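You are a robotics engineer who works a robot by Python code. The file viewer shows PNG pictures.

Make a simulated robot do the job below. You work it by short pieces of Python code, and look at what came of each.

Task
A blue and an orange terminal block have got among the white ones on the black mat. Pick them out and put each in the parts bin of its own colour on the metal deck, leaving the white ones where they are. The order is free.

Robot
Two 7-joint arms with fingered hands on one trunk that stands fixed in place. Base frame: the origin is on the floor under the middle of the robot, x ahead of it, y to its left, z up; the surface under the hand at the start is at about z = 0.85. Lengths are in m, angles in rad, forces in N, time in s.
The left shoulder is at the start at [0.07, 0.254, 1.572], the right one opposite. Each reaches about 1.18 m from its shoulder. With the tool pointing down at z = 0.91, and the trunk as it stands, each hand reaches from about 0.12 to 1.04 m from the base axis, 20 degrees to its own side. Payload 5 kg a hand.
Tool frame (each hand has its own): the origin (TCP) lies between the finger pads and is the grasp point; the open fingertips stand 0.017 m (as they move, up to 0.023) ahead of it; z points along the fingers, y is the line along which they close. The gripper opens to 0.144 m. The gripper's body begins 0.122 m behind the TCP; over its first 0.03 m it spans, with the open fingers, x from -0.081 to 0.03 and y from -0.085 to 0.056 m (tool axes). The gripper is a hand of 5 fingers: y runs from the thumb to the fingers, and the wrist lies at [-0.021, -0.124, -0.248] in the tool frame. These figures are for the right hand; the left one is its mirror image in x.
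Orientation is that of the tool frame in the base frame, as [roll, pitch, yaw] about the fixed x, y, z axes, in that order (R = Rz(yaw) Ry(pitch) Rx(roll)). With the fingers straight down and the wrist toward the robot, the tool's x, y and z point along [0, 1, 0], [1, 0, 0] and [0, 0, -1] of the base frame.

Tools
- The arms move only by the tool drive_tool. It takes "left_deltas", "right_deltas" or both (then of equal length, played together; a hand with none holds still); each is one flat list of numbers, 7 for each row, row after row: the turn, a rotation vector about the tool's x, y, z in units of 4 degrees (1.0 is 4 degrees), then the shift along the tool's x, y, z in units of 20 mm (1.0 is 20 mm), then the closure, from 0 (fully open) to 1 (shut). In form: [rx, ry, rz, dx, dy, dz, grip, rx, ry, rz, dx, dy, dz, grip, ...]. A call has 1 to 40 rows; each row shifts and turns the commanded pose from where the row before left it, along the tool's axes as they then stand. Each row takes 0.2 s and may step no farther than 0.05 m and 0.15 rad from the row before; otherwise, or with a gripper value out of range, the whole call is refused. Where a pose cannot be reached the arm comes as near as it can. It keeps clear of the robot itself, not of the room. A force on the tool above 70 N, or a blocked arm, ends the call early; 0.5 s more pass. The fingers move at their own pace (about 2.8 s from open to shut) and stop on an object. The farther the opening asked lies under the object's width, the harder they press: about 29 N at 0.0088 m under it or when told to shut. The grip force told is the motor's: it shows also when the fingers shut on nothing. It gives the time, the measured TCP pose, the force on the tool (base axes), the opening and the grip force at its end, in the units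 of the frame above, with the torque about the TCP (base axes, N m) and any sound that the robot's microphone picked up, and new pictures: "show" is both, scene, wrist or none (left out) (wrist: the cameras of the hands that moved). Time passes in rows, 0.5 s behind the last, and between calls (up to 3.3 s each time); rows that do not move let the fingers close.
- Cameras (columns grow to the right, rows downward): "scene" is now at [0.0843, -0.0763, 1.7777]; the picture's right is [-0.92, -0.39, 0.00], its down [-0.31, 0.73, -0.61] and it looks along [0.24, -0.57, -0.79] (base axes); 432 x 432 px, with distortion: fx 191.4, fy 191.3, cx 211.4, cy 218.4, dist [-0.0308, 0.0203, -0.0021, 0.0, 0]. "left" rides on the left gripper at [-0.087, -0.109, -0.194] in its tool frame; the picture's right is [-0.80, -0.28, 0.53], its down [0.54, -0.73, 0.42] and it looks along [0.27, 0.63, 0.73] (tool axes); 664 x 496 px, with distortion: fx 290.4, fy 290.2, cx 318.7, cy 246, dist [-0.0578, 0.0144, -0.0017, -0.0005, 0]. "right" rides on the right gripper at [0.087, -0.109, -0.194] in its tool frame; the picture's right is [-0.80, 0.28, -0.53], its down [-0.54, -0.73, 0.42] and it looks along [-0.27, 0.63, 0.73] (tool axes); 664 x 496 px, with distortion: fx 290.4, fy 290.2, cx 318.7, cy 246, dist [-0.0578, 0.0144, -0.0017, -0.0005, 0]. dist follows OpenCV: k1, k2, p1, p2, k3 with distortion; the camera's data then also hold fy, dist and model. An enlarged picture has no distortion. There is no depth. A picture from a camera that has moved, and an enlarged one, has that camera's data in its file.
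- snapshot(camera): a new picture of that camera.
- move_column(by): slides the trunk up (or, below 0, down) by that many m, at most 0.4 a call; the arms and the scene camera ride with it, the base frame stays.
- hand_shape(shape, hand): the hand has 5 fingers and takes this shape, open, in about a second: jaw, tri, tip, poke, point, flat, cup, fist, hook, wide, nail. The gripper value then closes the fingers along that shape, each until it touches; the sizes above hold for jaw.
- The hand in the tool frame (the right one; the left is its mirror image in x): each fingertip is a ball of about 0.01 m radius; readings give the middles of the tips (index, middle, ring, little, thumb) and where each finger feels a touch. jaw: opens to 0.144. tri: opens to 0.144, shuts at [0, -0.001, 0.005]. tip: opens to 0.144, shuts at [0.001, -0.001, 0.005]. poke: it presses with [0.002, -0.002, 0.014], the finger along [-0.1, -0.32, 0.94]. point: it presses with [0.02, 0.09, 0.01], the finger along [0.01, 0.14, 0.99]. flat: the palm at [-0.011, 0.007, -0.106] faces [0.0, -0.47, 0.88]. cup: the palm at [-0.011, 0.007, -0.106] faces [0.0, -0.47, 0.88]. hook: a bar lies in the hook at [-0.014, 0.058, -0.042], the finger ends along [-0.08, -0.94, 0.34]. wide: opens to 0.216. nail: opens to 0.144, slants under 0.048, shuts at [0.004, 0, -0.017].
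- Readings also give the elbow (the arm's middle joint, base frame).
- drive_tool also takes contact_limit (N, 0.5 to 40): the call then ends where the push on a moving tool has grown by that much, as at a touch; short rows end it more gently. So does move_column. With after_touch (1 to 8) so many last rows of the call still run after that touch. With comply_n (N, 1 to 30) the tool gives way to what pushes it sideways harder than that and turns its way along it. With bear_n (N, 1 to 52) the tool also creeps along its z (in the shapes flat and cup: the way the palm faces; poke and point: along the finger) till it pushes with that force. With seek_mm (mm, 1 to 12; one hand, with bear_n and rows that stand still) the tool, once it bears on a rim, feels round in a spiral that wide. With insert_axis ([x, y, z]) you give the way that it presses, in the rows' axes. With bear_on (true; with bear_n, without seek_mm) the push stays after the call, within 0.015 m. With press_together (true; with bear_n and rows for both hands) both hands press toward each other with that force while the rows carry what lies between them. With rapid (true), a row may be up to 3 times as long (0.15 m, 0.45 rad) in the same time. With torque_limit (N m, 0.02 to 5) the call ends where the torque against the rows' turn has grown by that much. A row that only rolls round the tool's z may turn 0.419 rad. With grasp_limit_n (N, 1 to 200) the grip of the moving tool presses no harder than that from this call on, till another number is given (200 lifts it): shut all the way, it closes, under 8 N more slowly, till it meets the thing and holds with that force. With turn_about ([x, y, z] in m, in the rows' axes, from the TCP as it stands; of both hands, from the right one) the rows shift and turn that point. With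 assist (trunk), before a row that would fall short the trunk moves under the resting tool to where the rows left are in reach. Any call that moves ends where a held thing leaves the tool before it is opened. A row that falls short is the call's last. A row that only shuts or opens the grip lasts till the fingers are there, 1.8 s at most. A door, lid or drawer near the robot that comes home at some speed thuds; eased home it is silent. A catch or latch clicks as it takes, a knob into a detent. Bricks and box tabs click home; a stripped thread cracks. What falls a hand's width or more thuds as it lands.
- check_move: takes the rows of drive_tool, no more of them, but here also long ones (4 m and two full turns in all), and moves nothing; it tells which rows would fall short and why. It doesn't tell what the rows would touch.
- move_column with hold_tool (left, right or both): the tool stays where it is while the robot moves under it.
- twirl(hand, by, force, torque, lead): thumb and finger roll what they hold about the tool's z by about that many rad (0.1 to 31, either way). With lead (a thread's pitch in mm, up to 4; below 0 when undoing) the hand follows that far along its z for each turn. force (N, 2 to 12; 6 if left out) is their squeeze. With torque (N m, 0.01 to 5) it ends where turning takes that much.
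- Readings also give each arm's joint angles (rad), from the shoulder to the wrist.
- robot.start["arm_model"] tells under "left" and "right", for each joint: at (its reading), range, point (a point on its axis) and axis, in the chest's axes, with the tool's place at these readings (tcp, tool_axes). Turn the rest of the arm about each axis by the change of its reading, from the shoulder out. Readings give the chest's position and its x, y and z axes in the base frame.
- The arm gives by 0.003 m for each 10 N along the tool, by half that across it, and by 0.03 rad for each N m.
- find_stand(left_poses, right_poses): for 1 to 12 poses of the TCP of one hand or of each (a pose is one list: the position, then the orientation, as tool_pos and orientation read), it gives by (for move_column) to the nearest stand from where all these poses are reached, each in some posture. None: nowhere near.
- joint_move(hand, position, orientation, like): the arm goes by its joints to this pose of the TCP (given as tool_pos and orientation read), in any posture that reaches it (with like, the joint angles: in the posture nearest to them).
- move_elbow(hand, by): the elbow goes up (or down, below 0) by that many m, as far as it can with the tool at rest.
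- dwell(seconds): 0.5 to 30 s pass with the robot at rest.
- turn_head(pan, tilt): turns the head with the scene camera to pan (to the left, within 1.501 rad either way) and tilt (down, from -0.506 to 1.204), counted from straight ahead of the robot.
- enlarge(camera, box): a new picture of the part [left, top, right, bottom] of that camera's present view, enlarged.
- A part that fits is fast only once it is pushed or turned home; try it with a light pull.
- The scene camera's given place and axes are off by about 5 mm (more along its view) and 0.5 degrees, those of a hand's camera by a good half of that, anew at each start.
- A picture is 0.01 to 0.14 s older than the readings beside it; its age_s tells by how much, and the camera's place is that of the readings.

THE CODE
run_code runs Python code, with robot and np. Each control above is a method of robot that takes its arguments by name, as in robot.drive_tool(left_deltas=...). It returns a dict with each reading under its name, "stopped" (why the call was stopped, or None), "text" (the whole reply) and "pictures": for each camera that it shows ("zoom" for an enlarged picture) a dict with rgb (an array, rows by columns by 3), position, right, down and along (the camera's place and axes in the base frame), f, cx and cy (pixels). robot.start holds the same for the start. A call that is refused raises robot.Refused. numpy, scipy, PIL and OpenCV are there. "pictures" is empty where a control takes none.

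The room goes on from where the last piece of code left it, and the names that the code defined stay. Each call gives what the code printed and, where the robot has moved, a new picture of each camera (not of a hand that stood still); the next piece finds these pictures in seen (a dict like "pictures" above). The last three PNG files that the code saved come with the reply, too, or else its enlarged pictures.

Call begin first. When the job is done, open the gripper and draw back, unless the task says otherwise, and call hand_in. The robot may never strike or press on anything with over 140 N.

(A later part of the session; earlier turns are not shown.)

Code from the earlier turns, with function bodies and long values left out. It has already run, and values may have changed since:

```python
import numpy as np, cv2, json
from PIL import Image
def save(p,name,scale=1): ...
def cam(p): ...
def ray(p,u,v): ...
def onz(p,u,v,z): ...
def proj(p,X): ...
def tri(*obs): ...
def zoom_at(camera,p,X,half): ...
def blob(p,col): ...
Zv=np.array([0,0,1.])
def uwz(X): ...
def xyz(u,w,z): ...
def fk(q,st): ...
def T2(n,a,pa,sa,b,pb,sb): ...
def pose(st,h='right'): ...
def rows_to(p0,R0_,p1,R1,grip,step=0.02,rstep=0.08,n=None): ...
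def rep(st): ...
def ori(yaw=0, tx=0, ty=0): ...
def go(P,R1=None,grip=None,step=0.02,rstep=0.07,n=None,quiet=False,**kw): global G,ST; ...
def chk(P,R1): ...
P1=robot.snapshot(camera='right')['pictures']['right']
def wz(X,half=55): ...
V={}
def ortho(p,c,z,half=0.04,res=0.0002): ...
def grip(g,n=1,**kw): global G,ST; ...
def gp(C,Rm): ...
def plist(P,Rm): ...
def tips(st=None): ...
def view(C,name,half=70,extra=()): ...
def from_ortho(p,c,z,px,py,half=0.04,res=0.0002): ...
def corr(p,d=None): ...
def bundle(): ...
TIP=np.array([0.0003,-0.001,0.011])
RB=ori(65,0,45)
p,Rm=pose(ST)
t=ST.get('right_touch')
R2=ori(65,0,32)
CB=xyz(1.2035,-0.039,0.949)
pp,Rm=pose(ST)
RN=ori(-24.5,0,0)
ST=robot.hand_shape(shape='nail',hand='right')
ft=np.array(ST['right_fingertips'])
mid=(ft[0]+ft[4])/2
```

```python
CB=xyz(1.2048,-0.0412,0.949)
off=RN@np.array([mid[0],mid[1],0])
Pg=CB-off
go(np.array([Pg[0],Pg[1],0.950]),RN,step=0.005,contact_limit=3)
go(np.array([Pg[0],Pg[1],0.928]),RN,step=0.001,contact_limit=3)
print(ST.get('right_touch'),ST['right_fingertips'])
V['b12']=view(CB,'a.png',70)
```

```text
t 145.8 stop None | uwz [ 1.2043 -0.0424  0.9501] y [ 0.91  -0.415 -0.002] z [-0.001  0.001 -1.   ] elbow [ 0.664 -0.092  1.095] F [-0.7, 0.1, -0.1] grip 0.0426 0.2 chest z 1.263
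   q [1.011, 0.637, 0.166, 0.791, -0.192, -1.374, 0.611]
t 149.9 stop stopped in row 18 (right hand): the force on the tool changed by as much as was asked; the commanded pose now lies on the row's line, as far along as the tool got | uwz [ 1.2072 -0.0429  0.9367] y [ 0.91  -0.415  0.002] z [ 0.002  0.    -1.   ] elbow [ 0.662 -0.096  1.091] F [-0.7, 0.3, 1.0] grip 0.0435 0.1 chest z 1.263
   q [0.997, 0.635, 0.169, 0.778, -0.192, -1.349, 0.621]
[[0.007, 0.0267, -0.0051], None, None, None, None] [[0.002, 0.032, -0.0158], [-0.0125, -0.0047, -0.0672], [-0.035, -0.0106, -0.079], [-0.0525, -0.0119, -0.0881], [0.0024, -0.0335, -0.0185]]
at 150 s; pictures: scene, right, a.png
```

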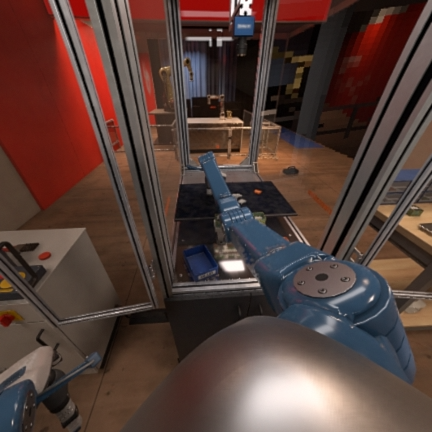

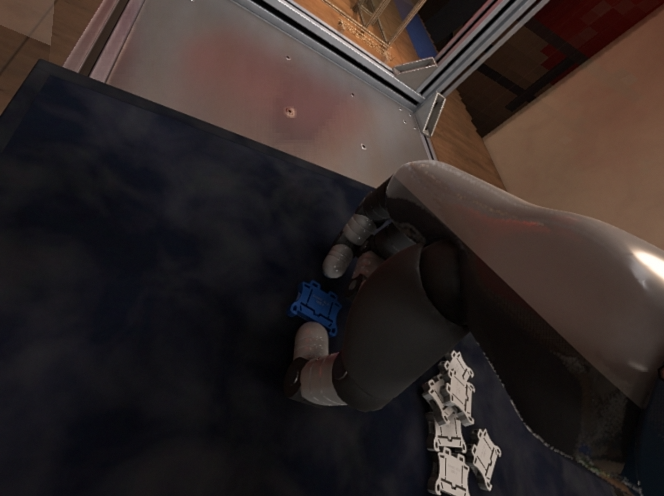

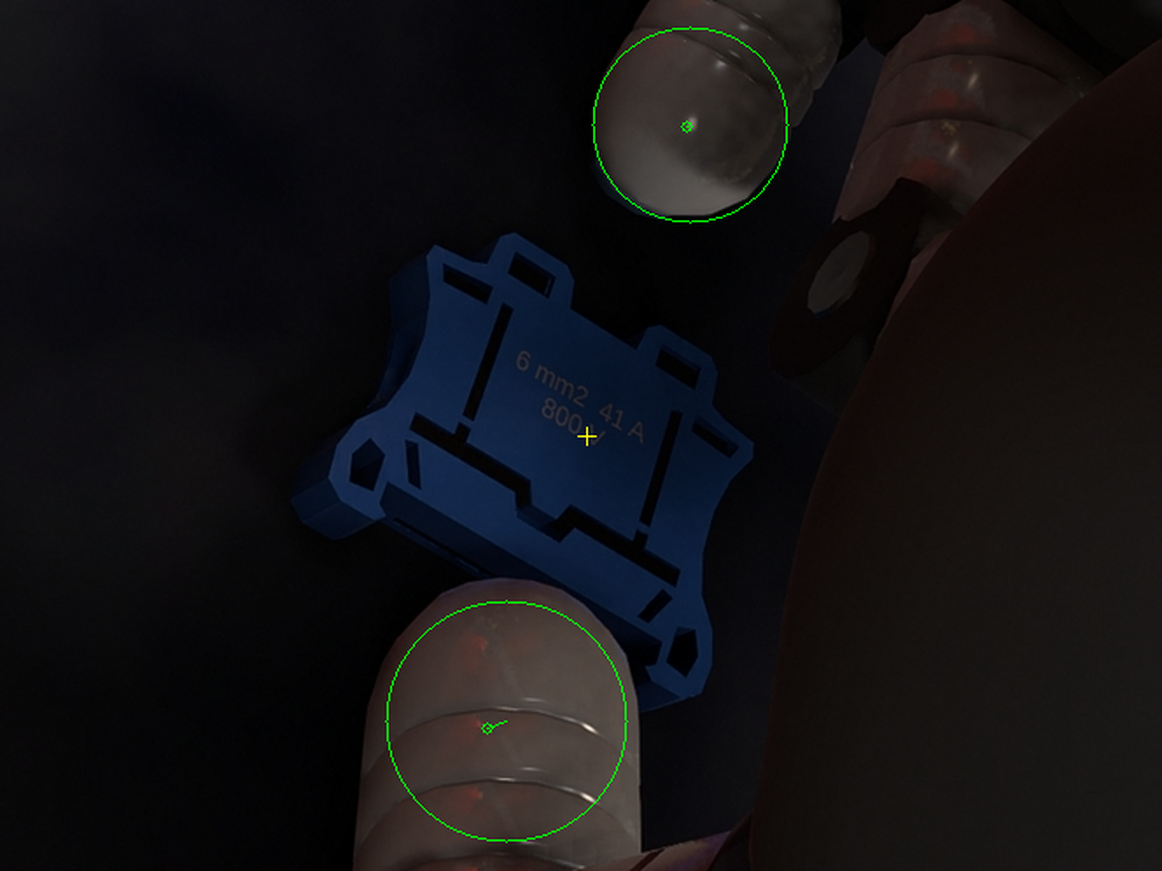

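```python
grip(0.69,4,bear_n=3);rep(ST);print(ST.get('right_touch'))
grip(1.0,8,bear_n=3,grasp_limit_n=5);rep(ST);print(ST.get('right_touch'),ST['right_fingertips'])
V['b13']=view(CB,'a.png',70)
ST=robot.drive_tool(right_deltas=[0,0,0,0,0,-0.2,1.0]*2+[0,0,0,0,0,-0.4,1.0]*2);rep(ST);print(ST.get('right_touch'),ST['right_fingertips'])
V['b14']=view(CB+0.02*Zv,'b.png',70)
```

```text
t 151.2 stop None | uwz [ 1.2072 -0.0428  0.9369] y [ 0.91  -0.414  0.004] z [ 0.004  0.    -1.   ] elbow [ 0.663 -0.094  1.089] F [0.3, 0.0, 3.7] grip 0.0432 0.2 chest z 1.2631
   q [0.995, 0.635, 0.171, 0.78, -0.19, -1.346, 0.621]
[[0.0063, 0.0275, -0.0054], None, None, None, None]
t 153.7 stop None | uwz [ 1.207  -0.0431  0.9367] y [ 0.91  -0.415  0.002] z [ 0.002  0.001 -1.   ] elbow [ 0.664 -0.095  1.09 ] F [-0.6, -0.1, 4.2] grip 0.022 4.9 chest z 1.263
   q [0.997, 0.635, 0.171, 0.778, -0.19, -1.347, 0.621]
[[0.0028, 0.0141, -0.0086], None, None, None, [0.0032, -0.0156, -0.0115]] [[0.0042, 0.0201, -0.0164], [-0.0126, -0.0044, -0.081], [-0.0351, -0.0068, -0.0911], [-0.0524, -0.0078, -0.0988], [0.003, -0.0241, -0.0177]]
t 154.9 stop None | uwz [ 1.205  -0.0431  0.9569] y [ 0.91  -0.415 -0.   ] z [ 0.     0.001 -1.   ] elbow [ 0.667 -0.093  1.097] F [0.6, -0.1, 0.1] grip 0.0207 5.0 chest z 1.263
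   q [1.019, 0.639, 0.166, 0.792, -0.194, -1.381, 0.607]
[[-0.0023, 0.013, -0.0062], None, None, None, [-0.0017, -0.0173, -0.0065]] [[0.0042, 0.0201, -0.0164], [-0.0126, -0.0044, -0.081], [-0.0351, -0.0068, -0.0911], [-0.0524, -0.0078, -0.0988], [0.0028, -0.0252, -0.0166]]
at 155 s; pictures: scene, right, a.png, b.png
```

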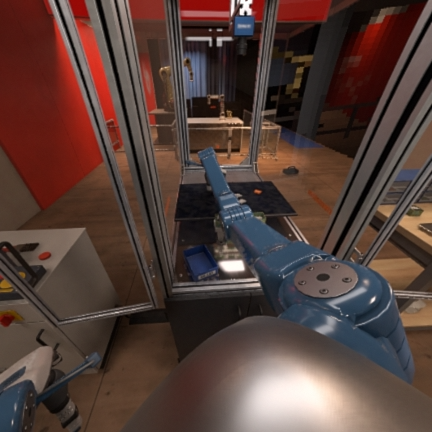

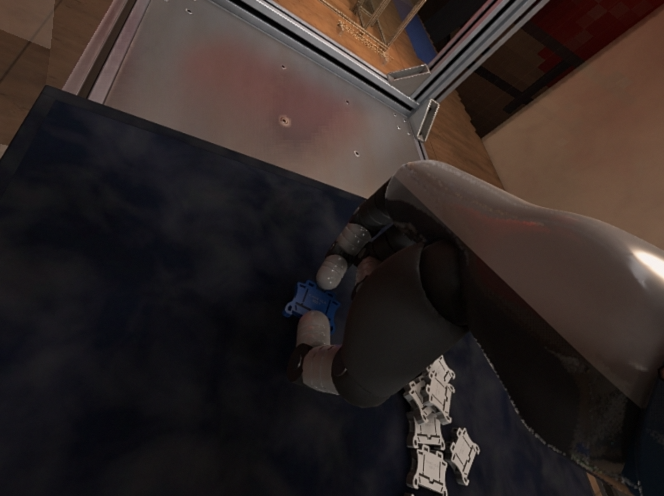

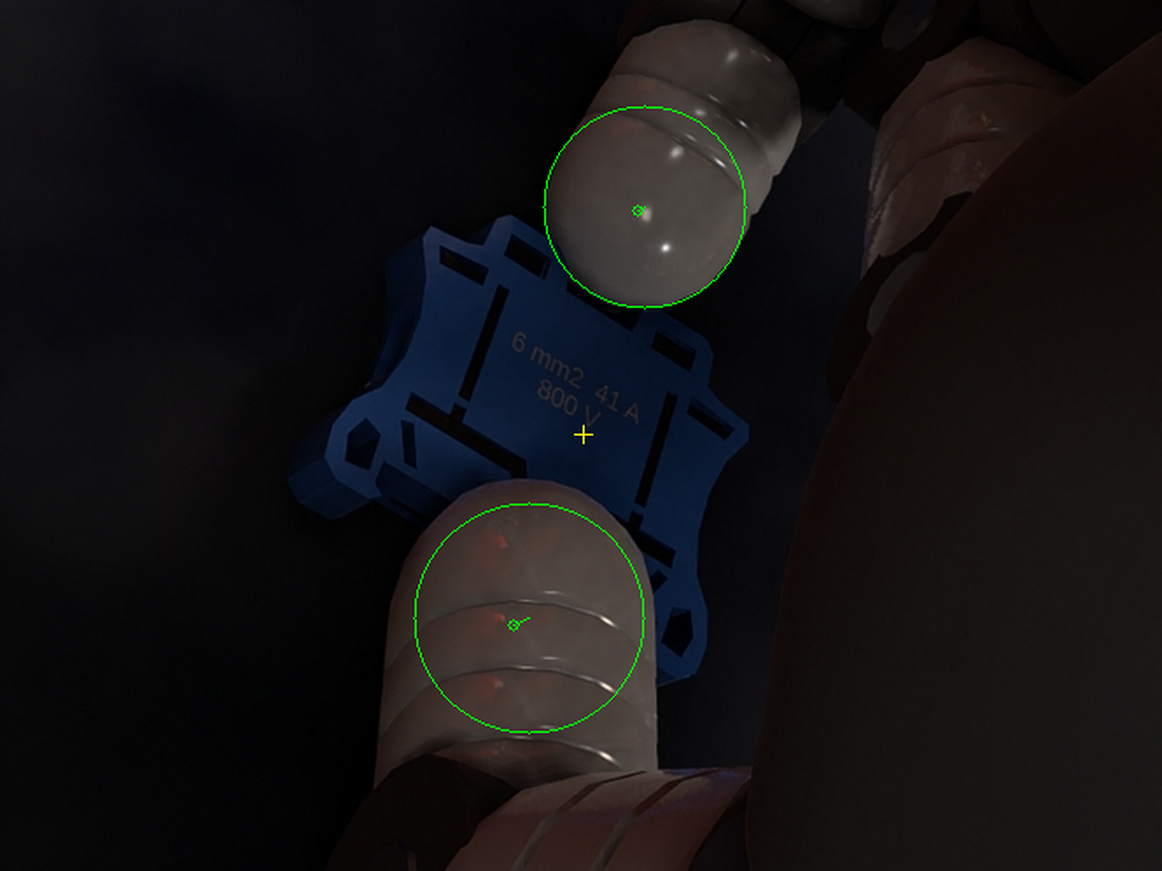

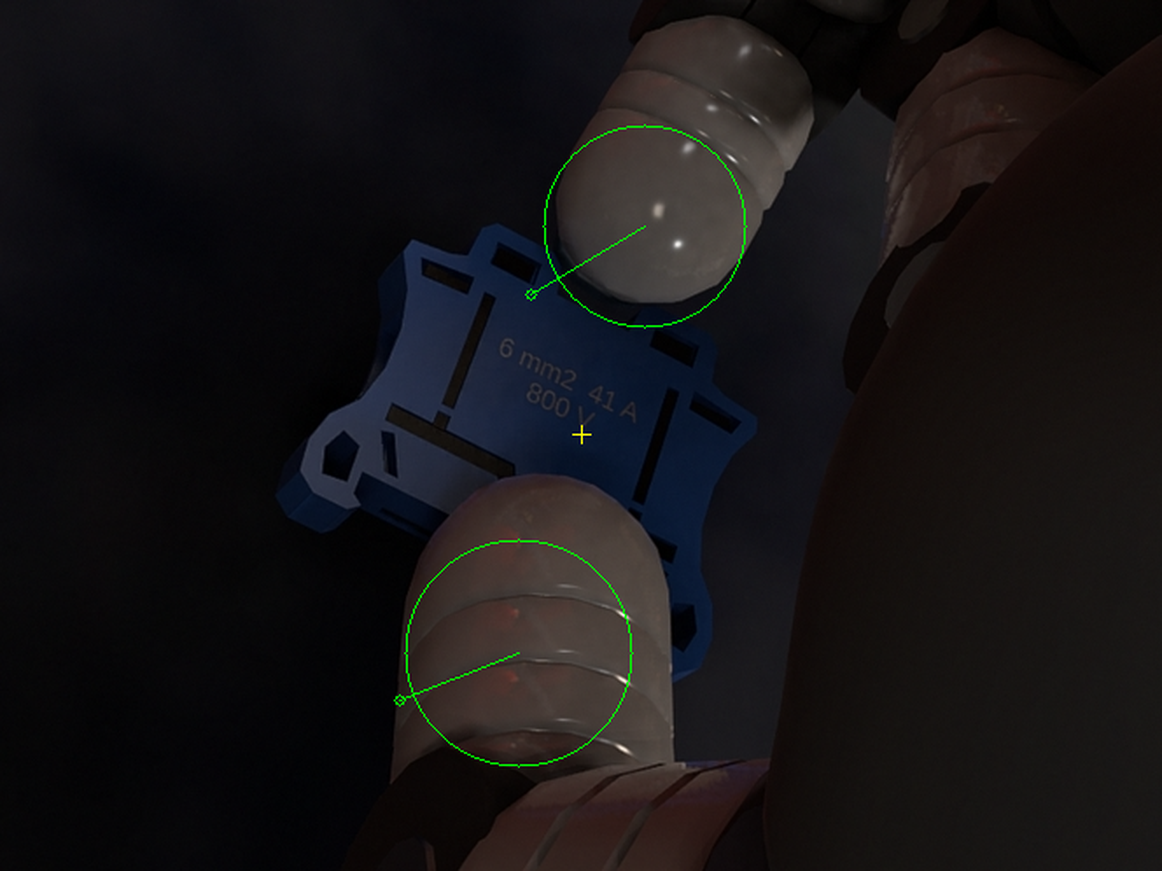

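```python
def held():
    t=ST.get('right_touch');print('   touch',t,ST['right_grip_width'],ST['right_gripper_force'])
    assert ST['stopped'] is None and t and t[0] and t[4],'check hold'
ST=robot.dwell(seconds=1.5);held()
p,Rm=pose(ST)
go(p+xyz(-0.02,0.03,0.03),RN,step=0.008);held()
ST=robot.move_column(by=0.12,hold_tool='right');rep(ST);held()
go(xyz(1.08,0.02,1.02),ori(-5),step=0.012,rstep=0.04);held()
ST=robot.move_column(by=0.16,hold_tool='right');rep(ST);held()
pp,Rm=pose(ST);V['b15']=view(pp+0.01*Zv,'a.png',70)
print(chk(xyz(0.70,0.04,1.02),ori(25)))
```

```text
touch [[-0.0033, 0.0132, -0.0071], None, None, None, [-0.0019, -0.0165, -0.0074]] 0.0207 5.3
t 158.0 stop None | uwz [ 1.1854 -0.0126  0.9894] y [ 0.91  -0.415 -0.   ] z [ 0.     0.001 -1.   ] elbow [ 0.663 -0.081  1.094] F [-0.7, 0.2, 0.1] grip 0.0207 5.0 chest z 1.263
   q [1.016, 0.609, 0.155, 0.897, -0.209, -1.48, 0.616]
   touch [[-0.0034, 0.0134, -0.0069], None, None, None, [-0.0021, -0.017, -0.0068]] 0.0207 5.0
t 160.5 stop None | uwz [ 1.1853 -0.0141  0.9886] y [ 0.91  -0.415 -0.   ] z [ 0.     0.001 -1.   ] elbow [ 0.644 -0.085  1.168] F [-0.2, -0.4, 0.8] grip 0.0207 5.1 chest z 1.3821
   q [0.895, 0.581, 0.182, 0.82, -0.201, -1.314, 0.691]
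   touch [[-0.0031, 0.0129, -0.0069], None, None, None, [-0.0015, -0.0167, -0.007]] 0.0207 5.1
t 162.9 stop None | uwz [1.0801 0.0213 1.0211] y [ 0.997 -0.082  0.004] z [ 0.003 -0.004 -1.   ] elbow [ 0.585 -0.131  1.08 ] F [-0.3, 0.7, -0.3] grip 0.0207 5.6 chest z 1.3832
   q [0.606, 0.555, 0.265, 1.375, 0.031, -1.518, 0.41]
   touch [[-0.003, 0.0134, -0.0068], None, None, None, [-0.0023, -0.0167, -0.0068]] 0.0207 5.6
t 165.8 stop None | uwz [1.0799 0.0208 1.0201] y [ 0.997 -0.08  -0.004] z [-0.004 -0.003 -1.   ] elbow [ 0.548 -0.137  1.197] F [0.7, 0.3, 0.0] grip 0.0207 5.5 chest z 1.539
   q [0.489, 0.494, 0.272, 1.208, 0.007, -1.241, 0.464]
   touch [[-0.0033, 0.0134, -0.0072], None, None, None, [-0.0021, -0.017, -0.0068]] 0.0207 5.5
every row is in reach
right fingertips at the last pose, as now bent (base frame): [[0.545, -0.469, 1.036], [0.517, -0.476, 1.101], [0.506, -0.497, 1.111], [0.499, -0.512, 1.119], [0.503, -0.455, 1.037]]
at 166 s; pictures: scene, right, left, a.png
```

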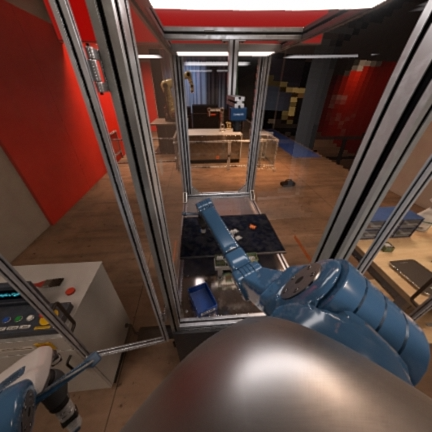

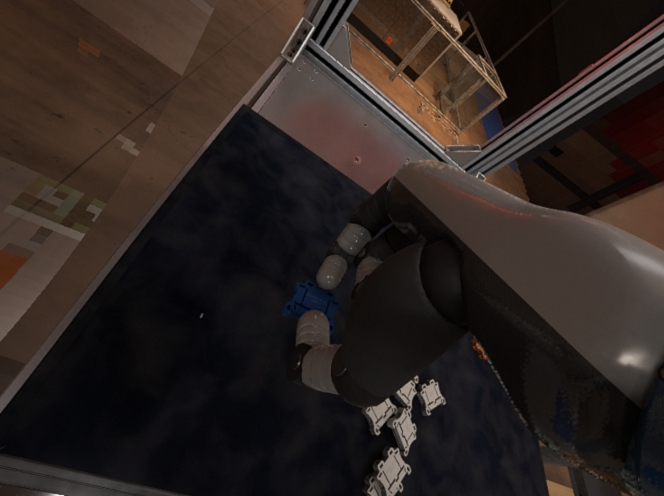

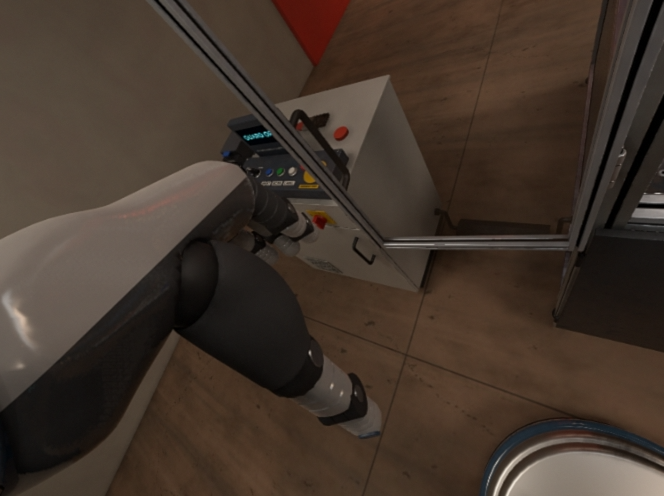

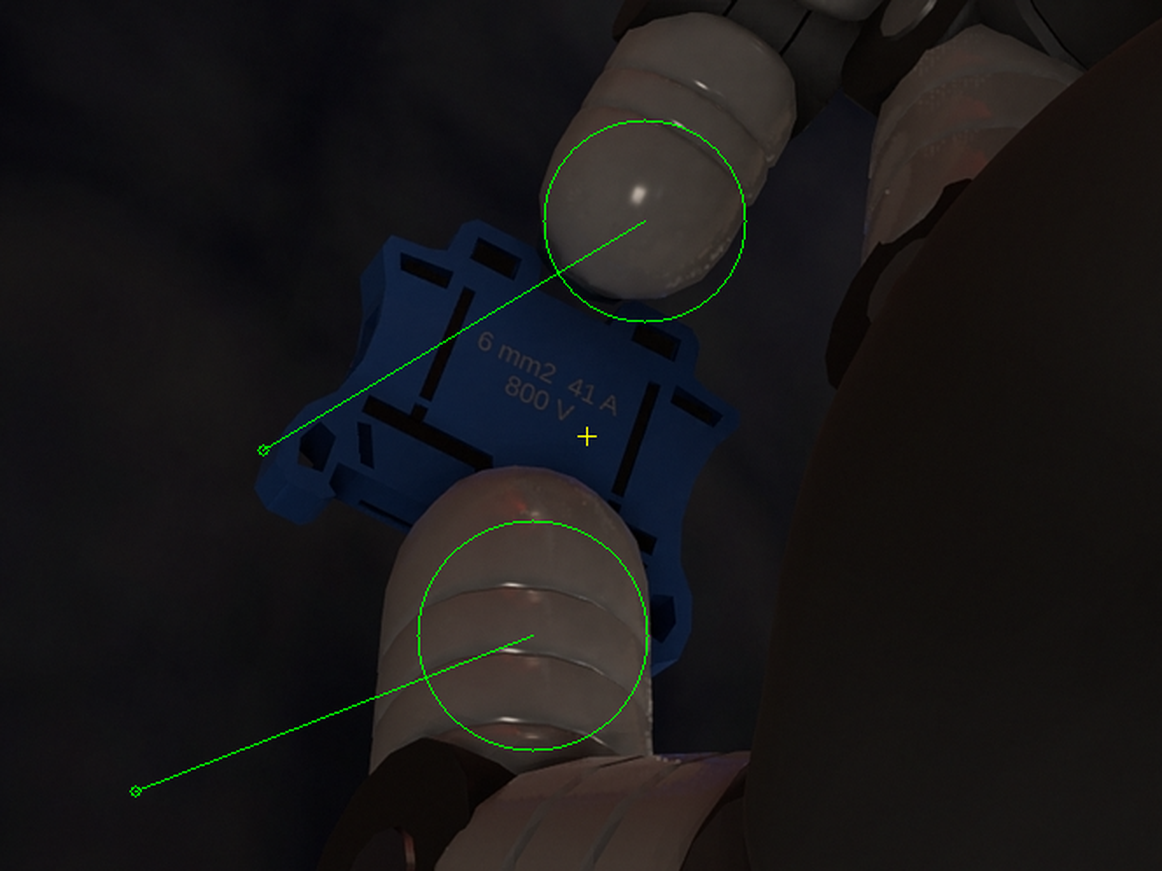

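```python
go(xyz(0.92,0.02,1.03),ori(12),step=0.015,rstep=0.04);held()
go(xyz(0.78,0.02,1.03),ori(25),step=0.015,rstep=0.04);held()
Q1=robot.snapshot(camera='right')['pictures']['right']
go(xyz(0.69,0.03,1.01),ori(25),step=0.015,rstep=0.04);held()
Q2=robot.snapshot(camera='right')['pictures']['right']
def ortho2(p,c,z): return ortho(corr(p),c,z,half=0.11,res=0.0005)
Image.fromarray(np.vstack([np.hstack([ortho2(p,(0.68,0.045),z) for p in(P1,Q1,Q2)]) for z in(0.915,0.865)])).save('a.png')
```

```text
t 168.5 stop None | uwz [0.9207 0.0224 1.0306] y [0.979 0.204 0.006] z [ 0.005  0.002 -1.   ] elbow [ 0.44  -0.221  1.129] F [-0.2, 0.6, 0.2] grip 0.0207 5.3 chest z 1.5402
   q [0.126, 0.452, 0.344, 1.745, 0.211, -1.377, 0.305]
   touch [[-0.0031, 0.013, -0.007], None, None, None, [-0.0023, -0.0163, -0.0077]] 0.0207 5.3
t 171.1 stop None | uwz [0.7799 0.0195 1.0296] y [ 0.906  0.424 -0.004] z [-0.004 -0.001 -1.   ] elbow [ 0.348 -0.291  1.117] F [0.2, 0.4, -1.3] grip 0.0204 5.1 chest z 1.5407
   q [-0.141, 0.408, 0.375, 2.072, 0.346, -1.403, 0.208]
   touch [[-0.0035, 0.012, -0.0063], None, None, None, [-0.0027, -0.0173, -0.0063]] 0.0204 5.1
t 173.1 stop None | uwz [0.6889 0.0281 1.0124] y [ 0.906  0.424 -0.002] z [-0.002  0.001 -1.   ] elbow [ 0.272 -0.3    1.105] F [0.0, -0.2, -1.0] grip 0.0204 4.9 chest z 1.5407
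   q [-0.281, 0.304, 0.326, 2.234, 0.239, -1.393, 0.262]
   touch [[-0.0029, 0.0116, -0.0065], None, None, None, [-0.0023, -0.0169, -0.0059]] 0.0204 4.9
at 173 s; pictures: scene, right, a.png
```

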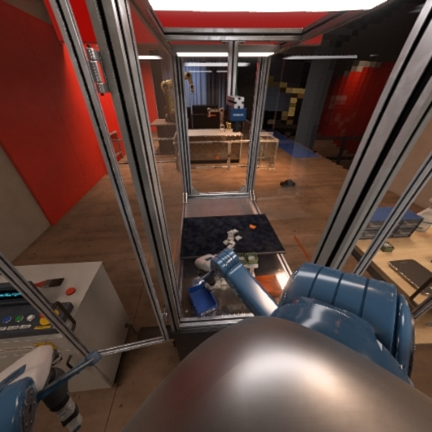

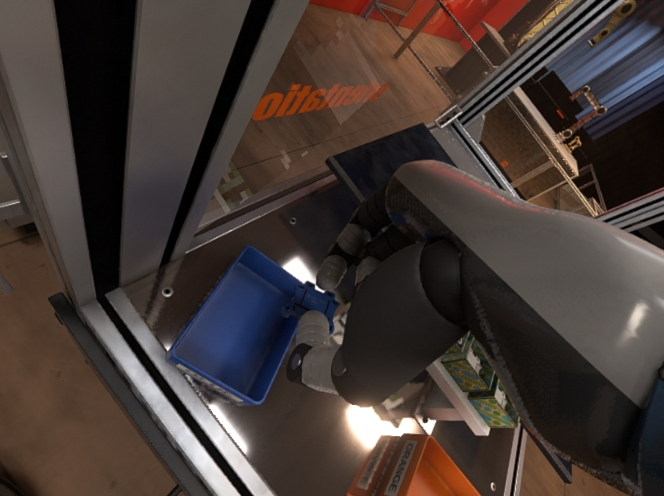

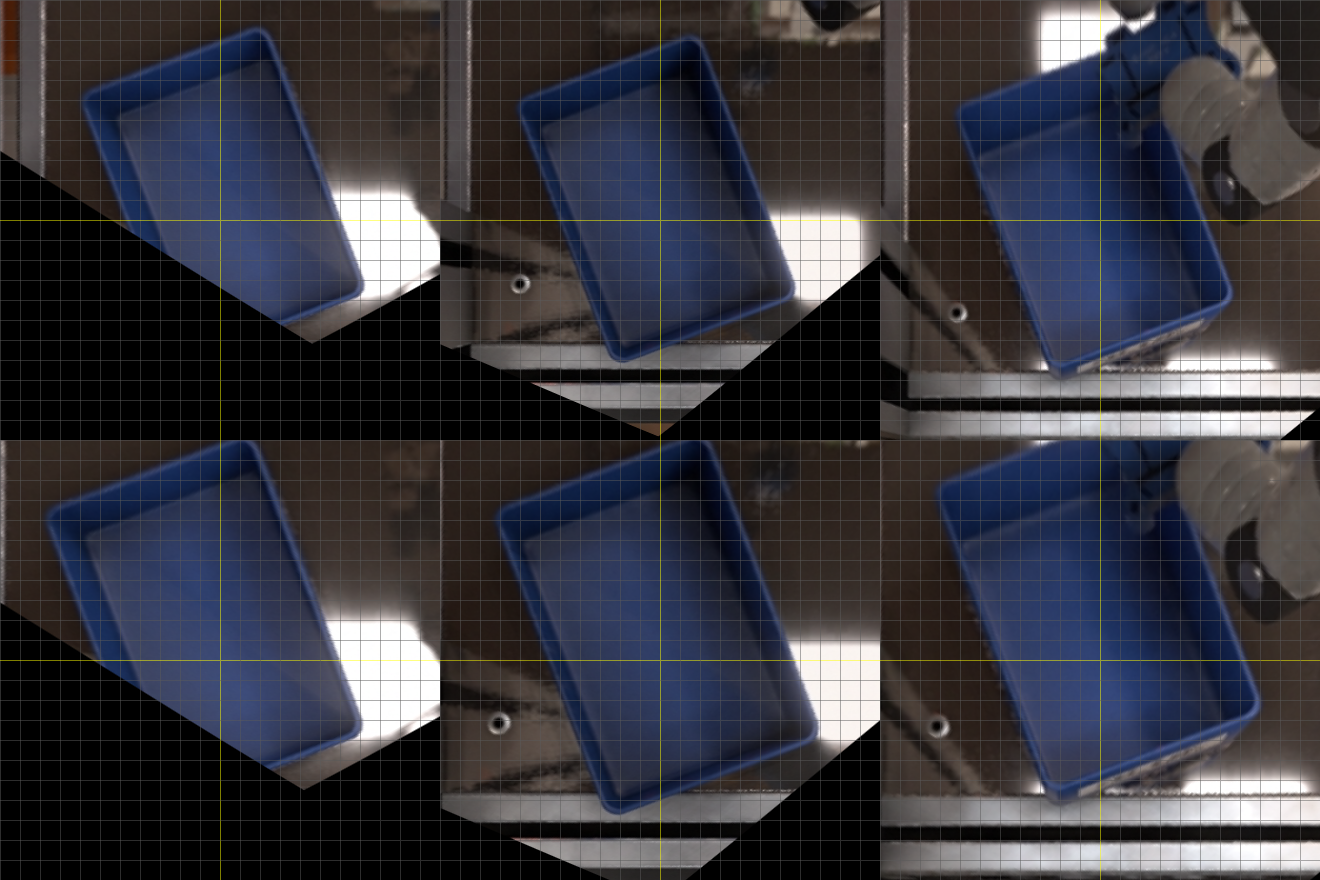

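```python
RD=ori(24)
print(chk(xyz(0.692,0.047,0.87),RD))
go(xyz(0.692,0.047,0.93),RD,step=0.012,contact_limit=4);held()
go(xyz(0.692,0.047,0.885),RD,step=0.004,contact_limit=2.5);print(ST.get('right_touch'))
pp,Rm=pose(ST);V['b16']=view(pp+0.01*Zv,'a.png',150)
```

```text
every row is in reach
right fingertips at the last pose, as now bent (base frame): [[0.544, -0.46, 0.884], [0.516, -0.466, 0.949], [0.505, -0.487, 0.959], [0.498, -0.502, 0.967], [0.502, -0.445, 0.885]]
t 177.7 stop None | uwz [0.6935 0.0476 0.929 ] y [ 0.913  0.408 -0.003] z [-0.002 -0.003 -1.   ] elbow [ 0.25  -0.284  1.097] F [-0.2, 0.0, 0.2] grip 0.0204 4.4 chest z 1.5407
   q [-0.283, 0.243, 0.258, 2.073, 0.143, -1.211, 0.267]
   touch [[-0.0028, 0.013, -0.0073], None, None, None, [-0.0016, -0.0173, -0.0062]] 0.0204 4.4
t 180.5 stop None | uwz [0.692  0.0484 0.8836] y [ 0.913  0.408 -0.003] z [-0.002 -0.003 -1.   ] elbow [ 0.239 -0.28   1.095] F [0.5, -0.5, -0.5] grip 0.0204 5.4 chest z 1.5407
   q [-0.295, 0.222, 0.243, 1.988, 0.122, -1.11, 0.262]
[[-0.0027, 0.0126, -0.0069], None, None, None, [-0.0017, -0.017, -0.0054]]
at 181 s; pictures: scene, right, a.png
```

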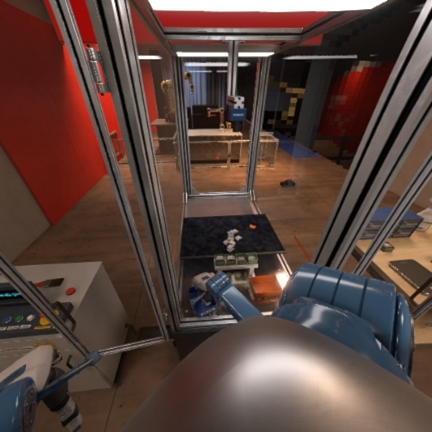

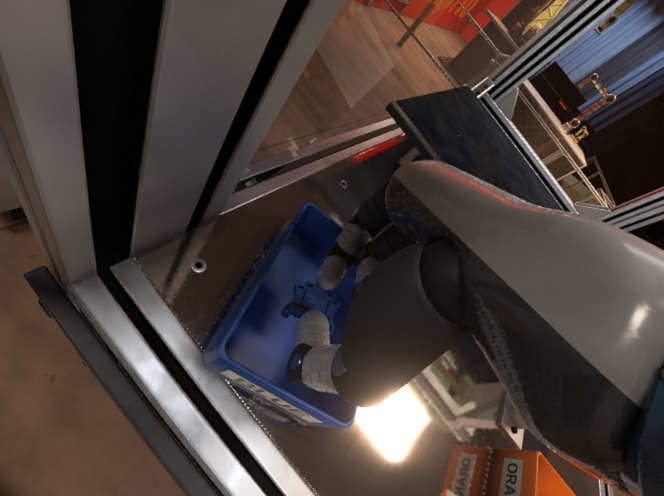

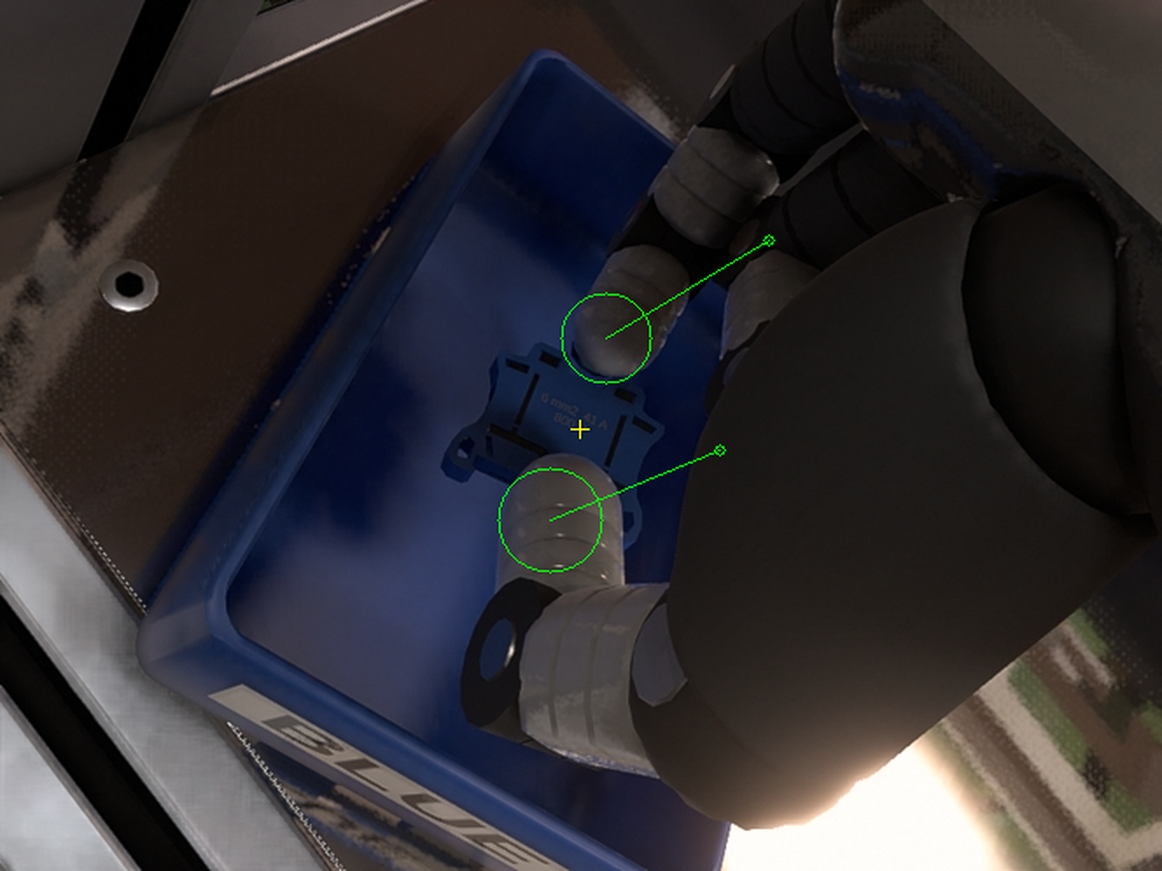

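```python
go(xyz(0.700,0.051,0.880),RD,step=0.003,contact_limit=2.5)
go(xyz(0.700,0.051,0.858),RD,step=0.0015,contact_limit=2);print(ST.get('right_touch'))
pp,Rm=pose(ST);V['b17']=view(pp+0.01*Zv,'a.png',150)
grip(0.72,4);rep(ST);print(ST.get('right_touch'))
go(pp+0.03*Zv,RD,step=0.006,contact_limit=4)
go(pp+xyz(0.0,-0.02,0.15),RD,step=0.02)
V['b18']=view(xyz(0.695,0.048,0.865),'b.png',110)
```

```text
t 181.8 stop None | uwz [0.701  0.0503 0.8813] y [0.914 0.405 0.002] z [ 0.     0.003 -1.   ] elbow [ 0.24  -0.275  1.096] F [-0.1, -0.8, 0.1] grip 0.0204 4.5 chest z 1.5407
   q [-0.279, 0.223, 0.244, 1.965, 0.122, -1.1, 0.262]
t 185.4 stop None | uwz [0.6998 0.0526 0.8563] y [0.914 0.405 0.005] z [ 0.004  0.003 -1.   ] elbow [ 0.239 -0.271  1.094] F [-0.2, 0.1, 0.8] grip 0.0204 4.7 chest z 1.5407
   q [-0.279, 0.211, 0.234, 1.915, 0.108, -1.042, 0.262]
[[-0.002, 0.012, -0.007], None, None, None, [-0.0017, -0.0165, -0.0058]]
t 187.9 stop None | uwz [0.7007 0.053  0.8582] y [0.914 0.406 0.012] z [ 0.01   0.007 -1.   ] elbow [ 0.236 -0.276  1.094] F [0.9, 1.3, 2.2] grip 0.0365 2.9 chest z 1.5407
   q [-0.283, 0.211, 0.236, 1.916, 0.106, -1.031, 0.26]
[[0.0023, 0.0717, -0.0414], None, None, None, [-0.0011, -0.0725, -0.0444]]
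t 189.1 stop stopped in row 4 (right hand): the held thing left the tool; the commanded pose is now the measured one | uwz [0.7012 0.0503 0.8657] y [0.915 0.404 0.005] z [ 0.004  0.003 -1.   ] elbow [ 0.241 -0.269  1.096] F [0.2, 0.8, 0.4] grip 0.0389 0.1 chest z 1.5408
   q [-0.279, 0.216, 0.237, 1.936, 0.115, -1.068, 0.262]
t 191.2 stop None | uwz [0.6978 0.0359 1.0066] y [0.915 0.404 0.005] z [ 0.004  0.003 -1.   ] elbow [ 0.272 -0.288  1.102] F [0.0, 0.1, -0.4] grip 0.0399 0.0 chest z 1.5408
   q [-0.258, 0.293, 0.314, 2.211, 0.208, -1.382, 0.276]
at 191 s; pictures: scene, right, a.png, b.png
```

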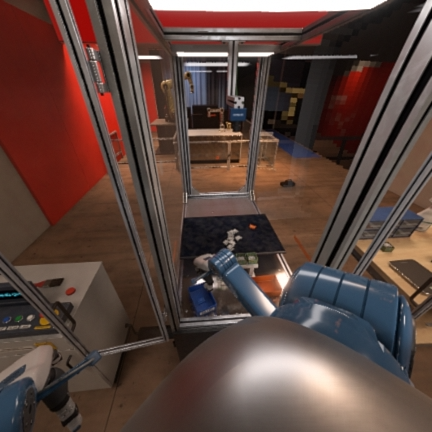

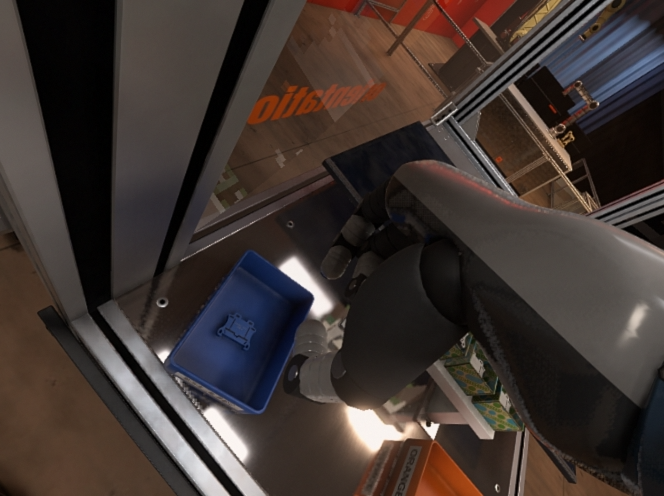

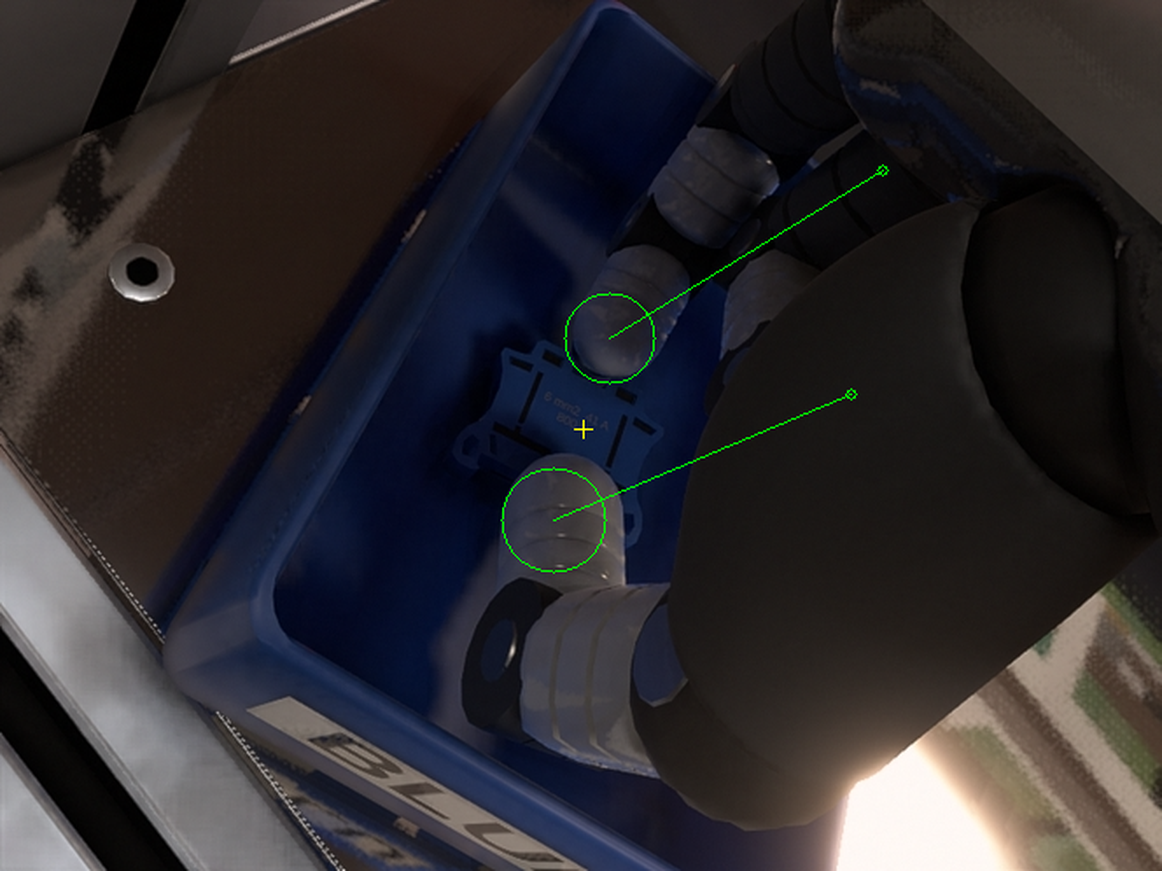

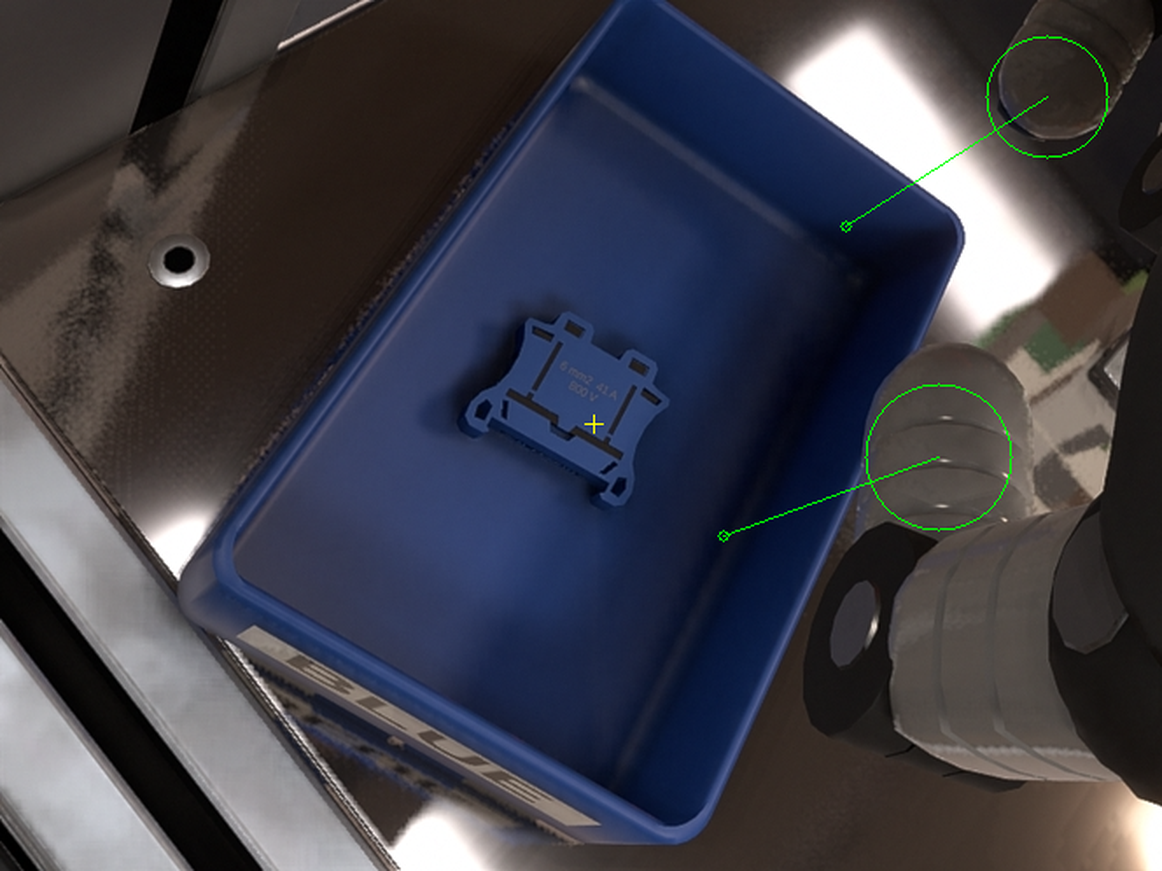

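```python
go(xyz(0.74,-0.12,1.07),ori(-5))
Q3=robot.snapshot(camera='right')['pictures']['right']
go(xyz(0.76,-0.28,1.07),ori(-40))
Q4=robot.snapshot(camera='right')['pictures']['right']
print(chk(xyz(0.745,-0.29,0.875),ori(-75)))
go(xyz(0.84,-0.30,1.08),ori(-35))
Q5=robot.snapshot(camera='right')['pictures']['right']
Image.fromarray(np.vstack([np.hstack([ortho2(p,(0.745,-0.29),z) for p in(Q3,Q4,Q5)]) for z in(0.905,0.86)])).save('a.png')
```

```text
t 193.5 stop None | uwz [ 0.7419 -0.1212  1.0697] y [ 0.996 -0.086 -0.008] z [-0.008 -0.001 -1.   ] elbow [ 0.276 -0.297  1.105] F [0.3, -1.1, -0.2] grip 0.0399 0.0 chest z 1.5407
   q [-0.255, 0.283, 0.613, 2.278, 0.126, -1.609, 0.468]
t 195.8 stop None | uwz [ 0.7595 -0.2812  1.07  ] y [ 0.767 -0.642  0.004] z [ 0.005  0.001 -1.   ] elbow [ 0.279 -0.28   1.1  ] F [-0.2, 0.6, 0.1] grip 0.0399 0.0 chest z 1.5392
   q [-0.209, 0.248, 0.843, 2.183, -0.099, -1.721, 0.707]
every row is in reach
right fingertips at the last pose, as now bent (base frame): [[0.309, -0.759, 0.892], [0.314, -0.72, 0.943], [0.297, -0.705, 0.955], [0.283, -0.694, 0.964], [0.341, -0.705, 0.894]]
t 197.4 stop None | uwz [ 0.8388 -0.2992  1.079 ] y [ 0.821 -0.572  0.001] z [ 0.002  0.002 -1.   ] elbow [ 0.347 -0.295  1.118] F [-0.2, -0.3, 0.5] grip 0.0399 0.0 chest z 1.5415
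   q [-0.136, 0.384, 0.85, 1.998, -0.01, -1.655, 0.634]
at 197 s; pictures: scene, right, a.png
```

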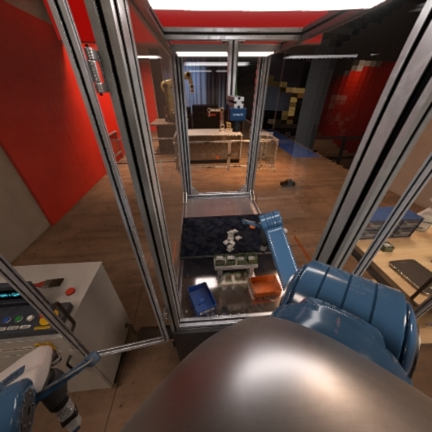

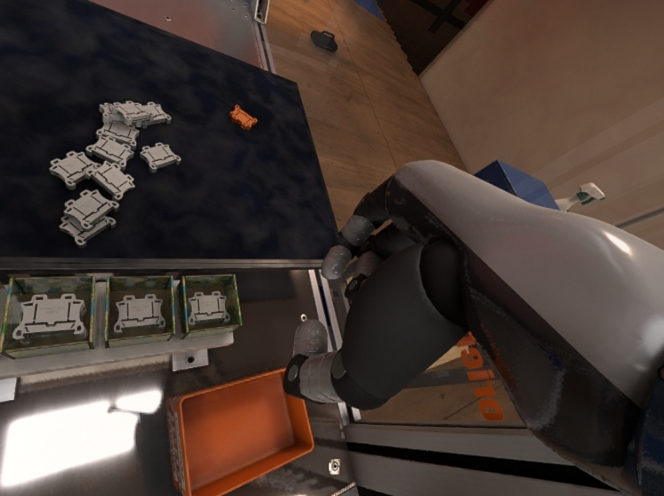

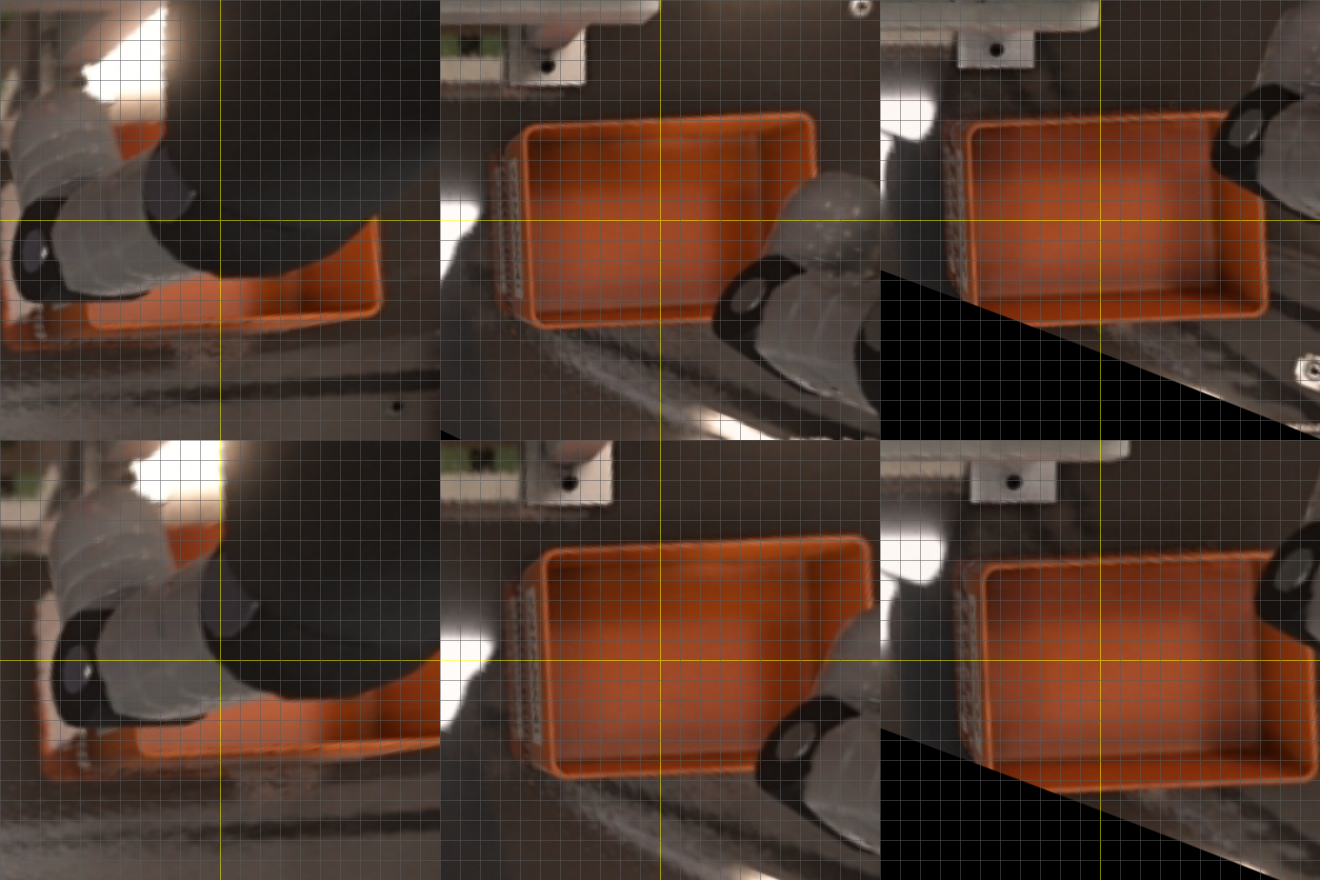

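```python
RN=ori(-33.5)
go(xyz(0.98,-0.31,1.07),RN)
go(xyz(1.09,-0.32,1.06),RN)
ST=robot.move_column(by=-0.16,hold_tool='right');rep(ST)
go(xyz(1.16,-0.325,1.04),RN)
ST=robot.move_column(by=-0.10,hold_tool='right');rep(ST)
CO=xyz(1.191,-0.3305,0.949)
grip(0.66,2,grasp_limit_n=200);grip(0.69,2);print(ST['right_grip_width'])
go(CO+0.06*Zv,RN)
V['o13']=wz(CO,50)
print(chk(CO-0.015*Zv,RN))
go(CO-RN@np.array([mid[0],mid[1],0])+0.022*Zv,RN,step=0.01,contact_limit=5)
V['o14']=view(CO,'a.png',70)
Image.fromarray(np.hstack([ortho(corr(V[k]),uwz(CO),0.949) for k in('o12','o13','o14')])).save('b.png')
```

```text
t 199.6 stop None | uwz [ 0.98   -0.3103  1.0735] y [ 0.83  -0.558 -0.005] z [-0.004  0.003 -1.   ] elbow [ 0.46  -0.288  1.162] F [-0.5, -0.2, -0.1] grip 0.0399 0.1 chest z 1.5402
   q [0.07, 0.576, 0.757, 1.592, 0.002, -1.508, 0.616]
t 201.3 stop None | uwz [ 1.0909 -0.3173  1.0586] y [ 0.835 -0.55   0.004] z [ 0.001 -0.004 -1.   ] elbow [ 0.547 -0.266  1.219] F [0.5, 0.6, 0.6] grip 0.0399 0.0 chest z 1.5402
   q [0.3, 0.707, 0.628, 1.178, -0.019, -1.311, 0.602]
t 204.3 stop None | uwz [ 1.0926 -0.3189  1.0589] y [ 0.835 -0.55   0.008] z [ 0.005 -0.007 -1.   ] elbow [ 0.585 -0.279  1.114] F [-0.1, -1.3, 0.4] grip 0.0399 0.1 chest z 1.3802
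   q [0.401, 0.827, 0.599, 1.311, 0.028, -1.573, 0.546]
t 205.6 stop None | uwz [ 1.1598 -0.3246  1.0389] y [ 0.836 -0.549 -0.006] z [-0.008 -0.002 -1.   ] elbow [ 0.628 -0.259  1.168] F [0.7, 0.1, 0.7] grip 0.0399 0.0 chest z 1.3816
   q [0.613, 0.881, 0.456, 0.977, 0.005, -1.396, 0.534]
t 207.7 stop None | uwz [ 1.1602 -0.3227  1.0397] y [ 0.835 -0.55  -0.006] z [-0.003  0.006 -1.   ] elbow [ 0.644 -0.255  1.114] F [0.8, -0.5, -0.1] grip 0.0399 0.0 chest z 1.2822
   q [0.752, 0.941, 0.391, 1.002, 0.007, -1.52, 0.49]
0.0428
t 215.1 stop None | uwz [ 1.1897 -0.3293  1.0091] y [ 0.836 -0.548  0.001] z [-0.002 -0.004 -1.   ] elbow [ 0.656 -0.245  1.131] F [-0.2, 0.4, 0.6] grip 0.0428 0.0 chest z 1.2821
   q [0.841, 0.942, 0.33, 0.826, -0.019, -1.389, 0.492]
every row is in reach
right fingertips at the last pose, as now bent (base frame): [[0.618, -1.11, 0.95], [0.597, -1.075, 1.001], [0.573, -1.075, 1.013], [0.556, -1.076, 1.022], [0.605, -1.045, 0.952]]
t 216.9 stop None | uwz [ 1.1923 -0.3335  0.9714] y [ 0.835 -0.55   0.002] z [ 0.    -0.003 -1.   ] elbow [ 0.653 -0.246  1.118] F [0.2, 0.6, -0.1] grip 0.0428 0.1 chest z 1.2821
   q [0.798, 0.93, 0.349, 0.792, -0.014, -1.325, 0.508]
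at 217 s; pictures: scene, right, left, a.png, b.png
```

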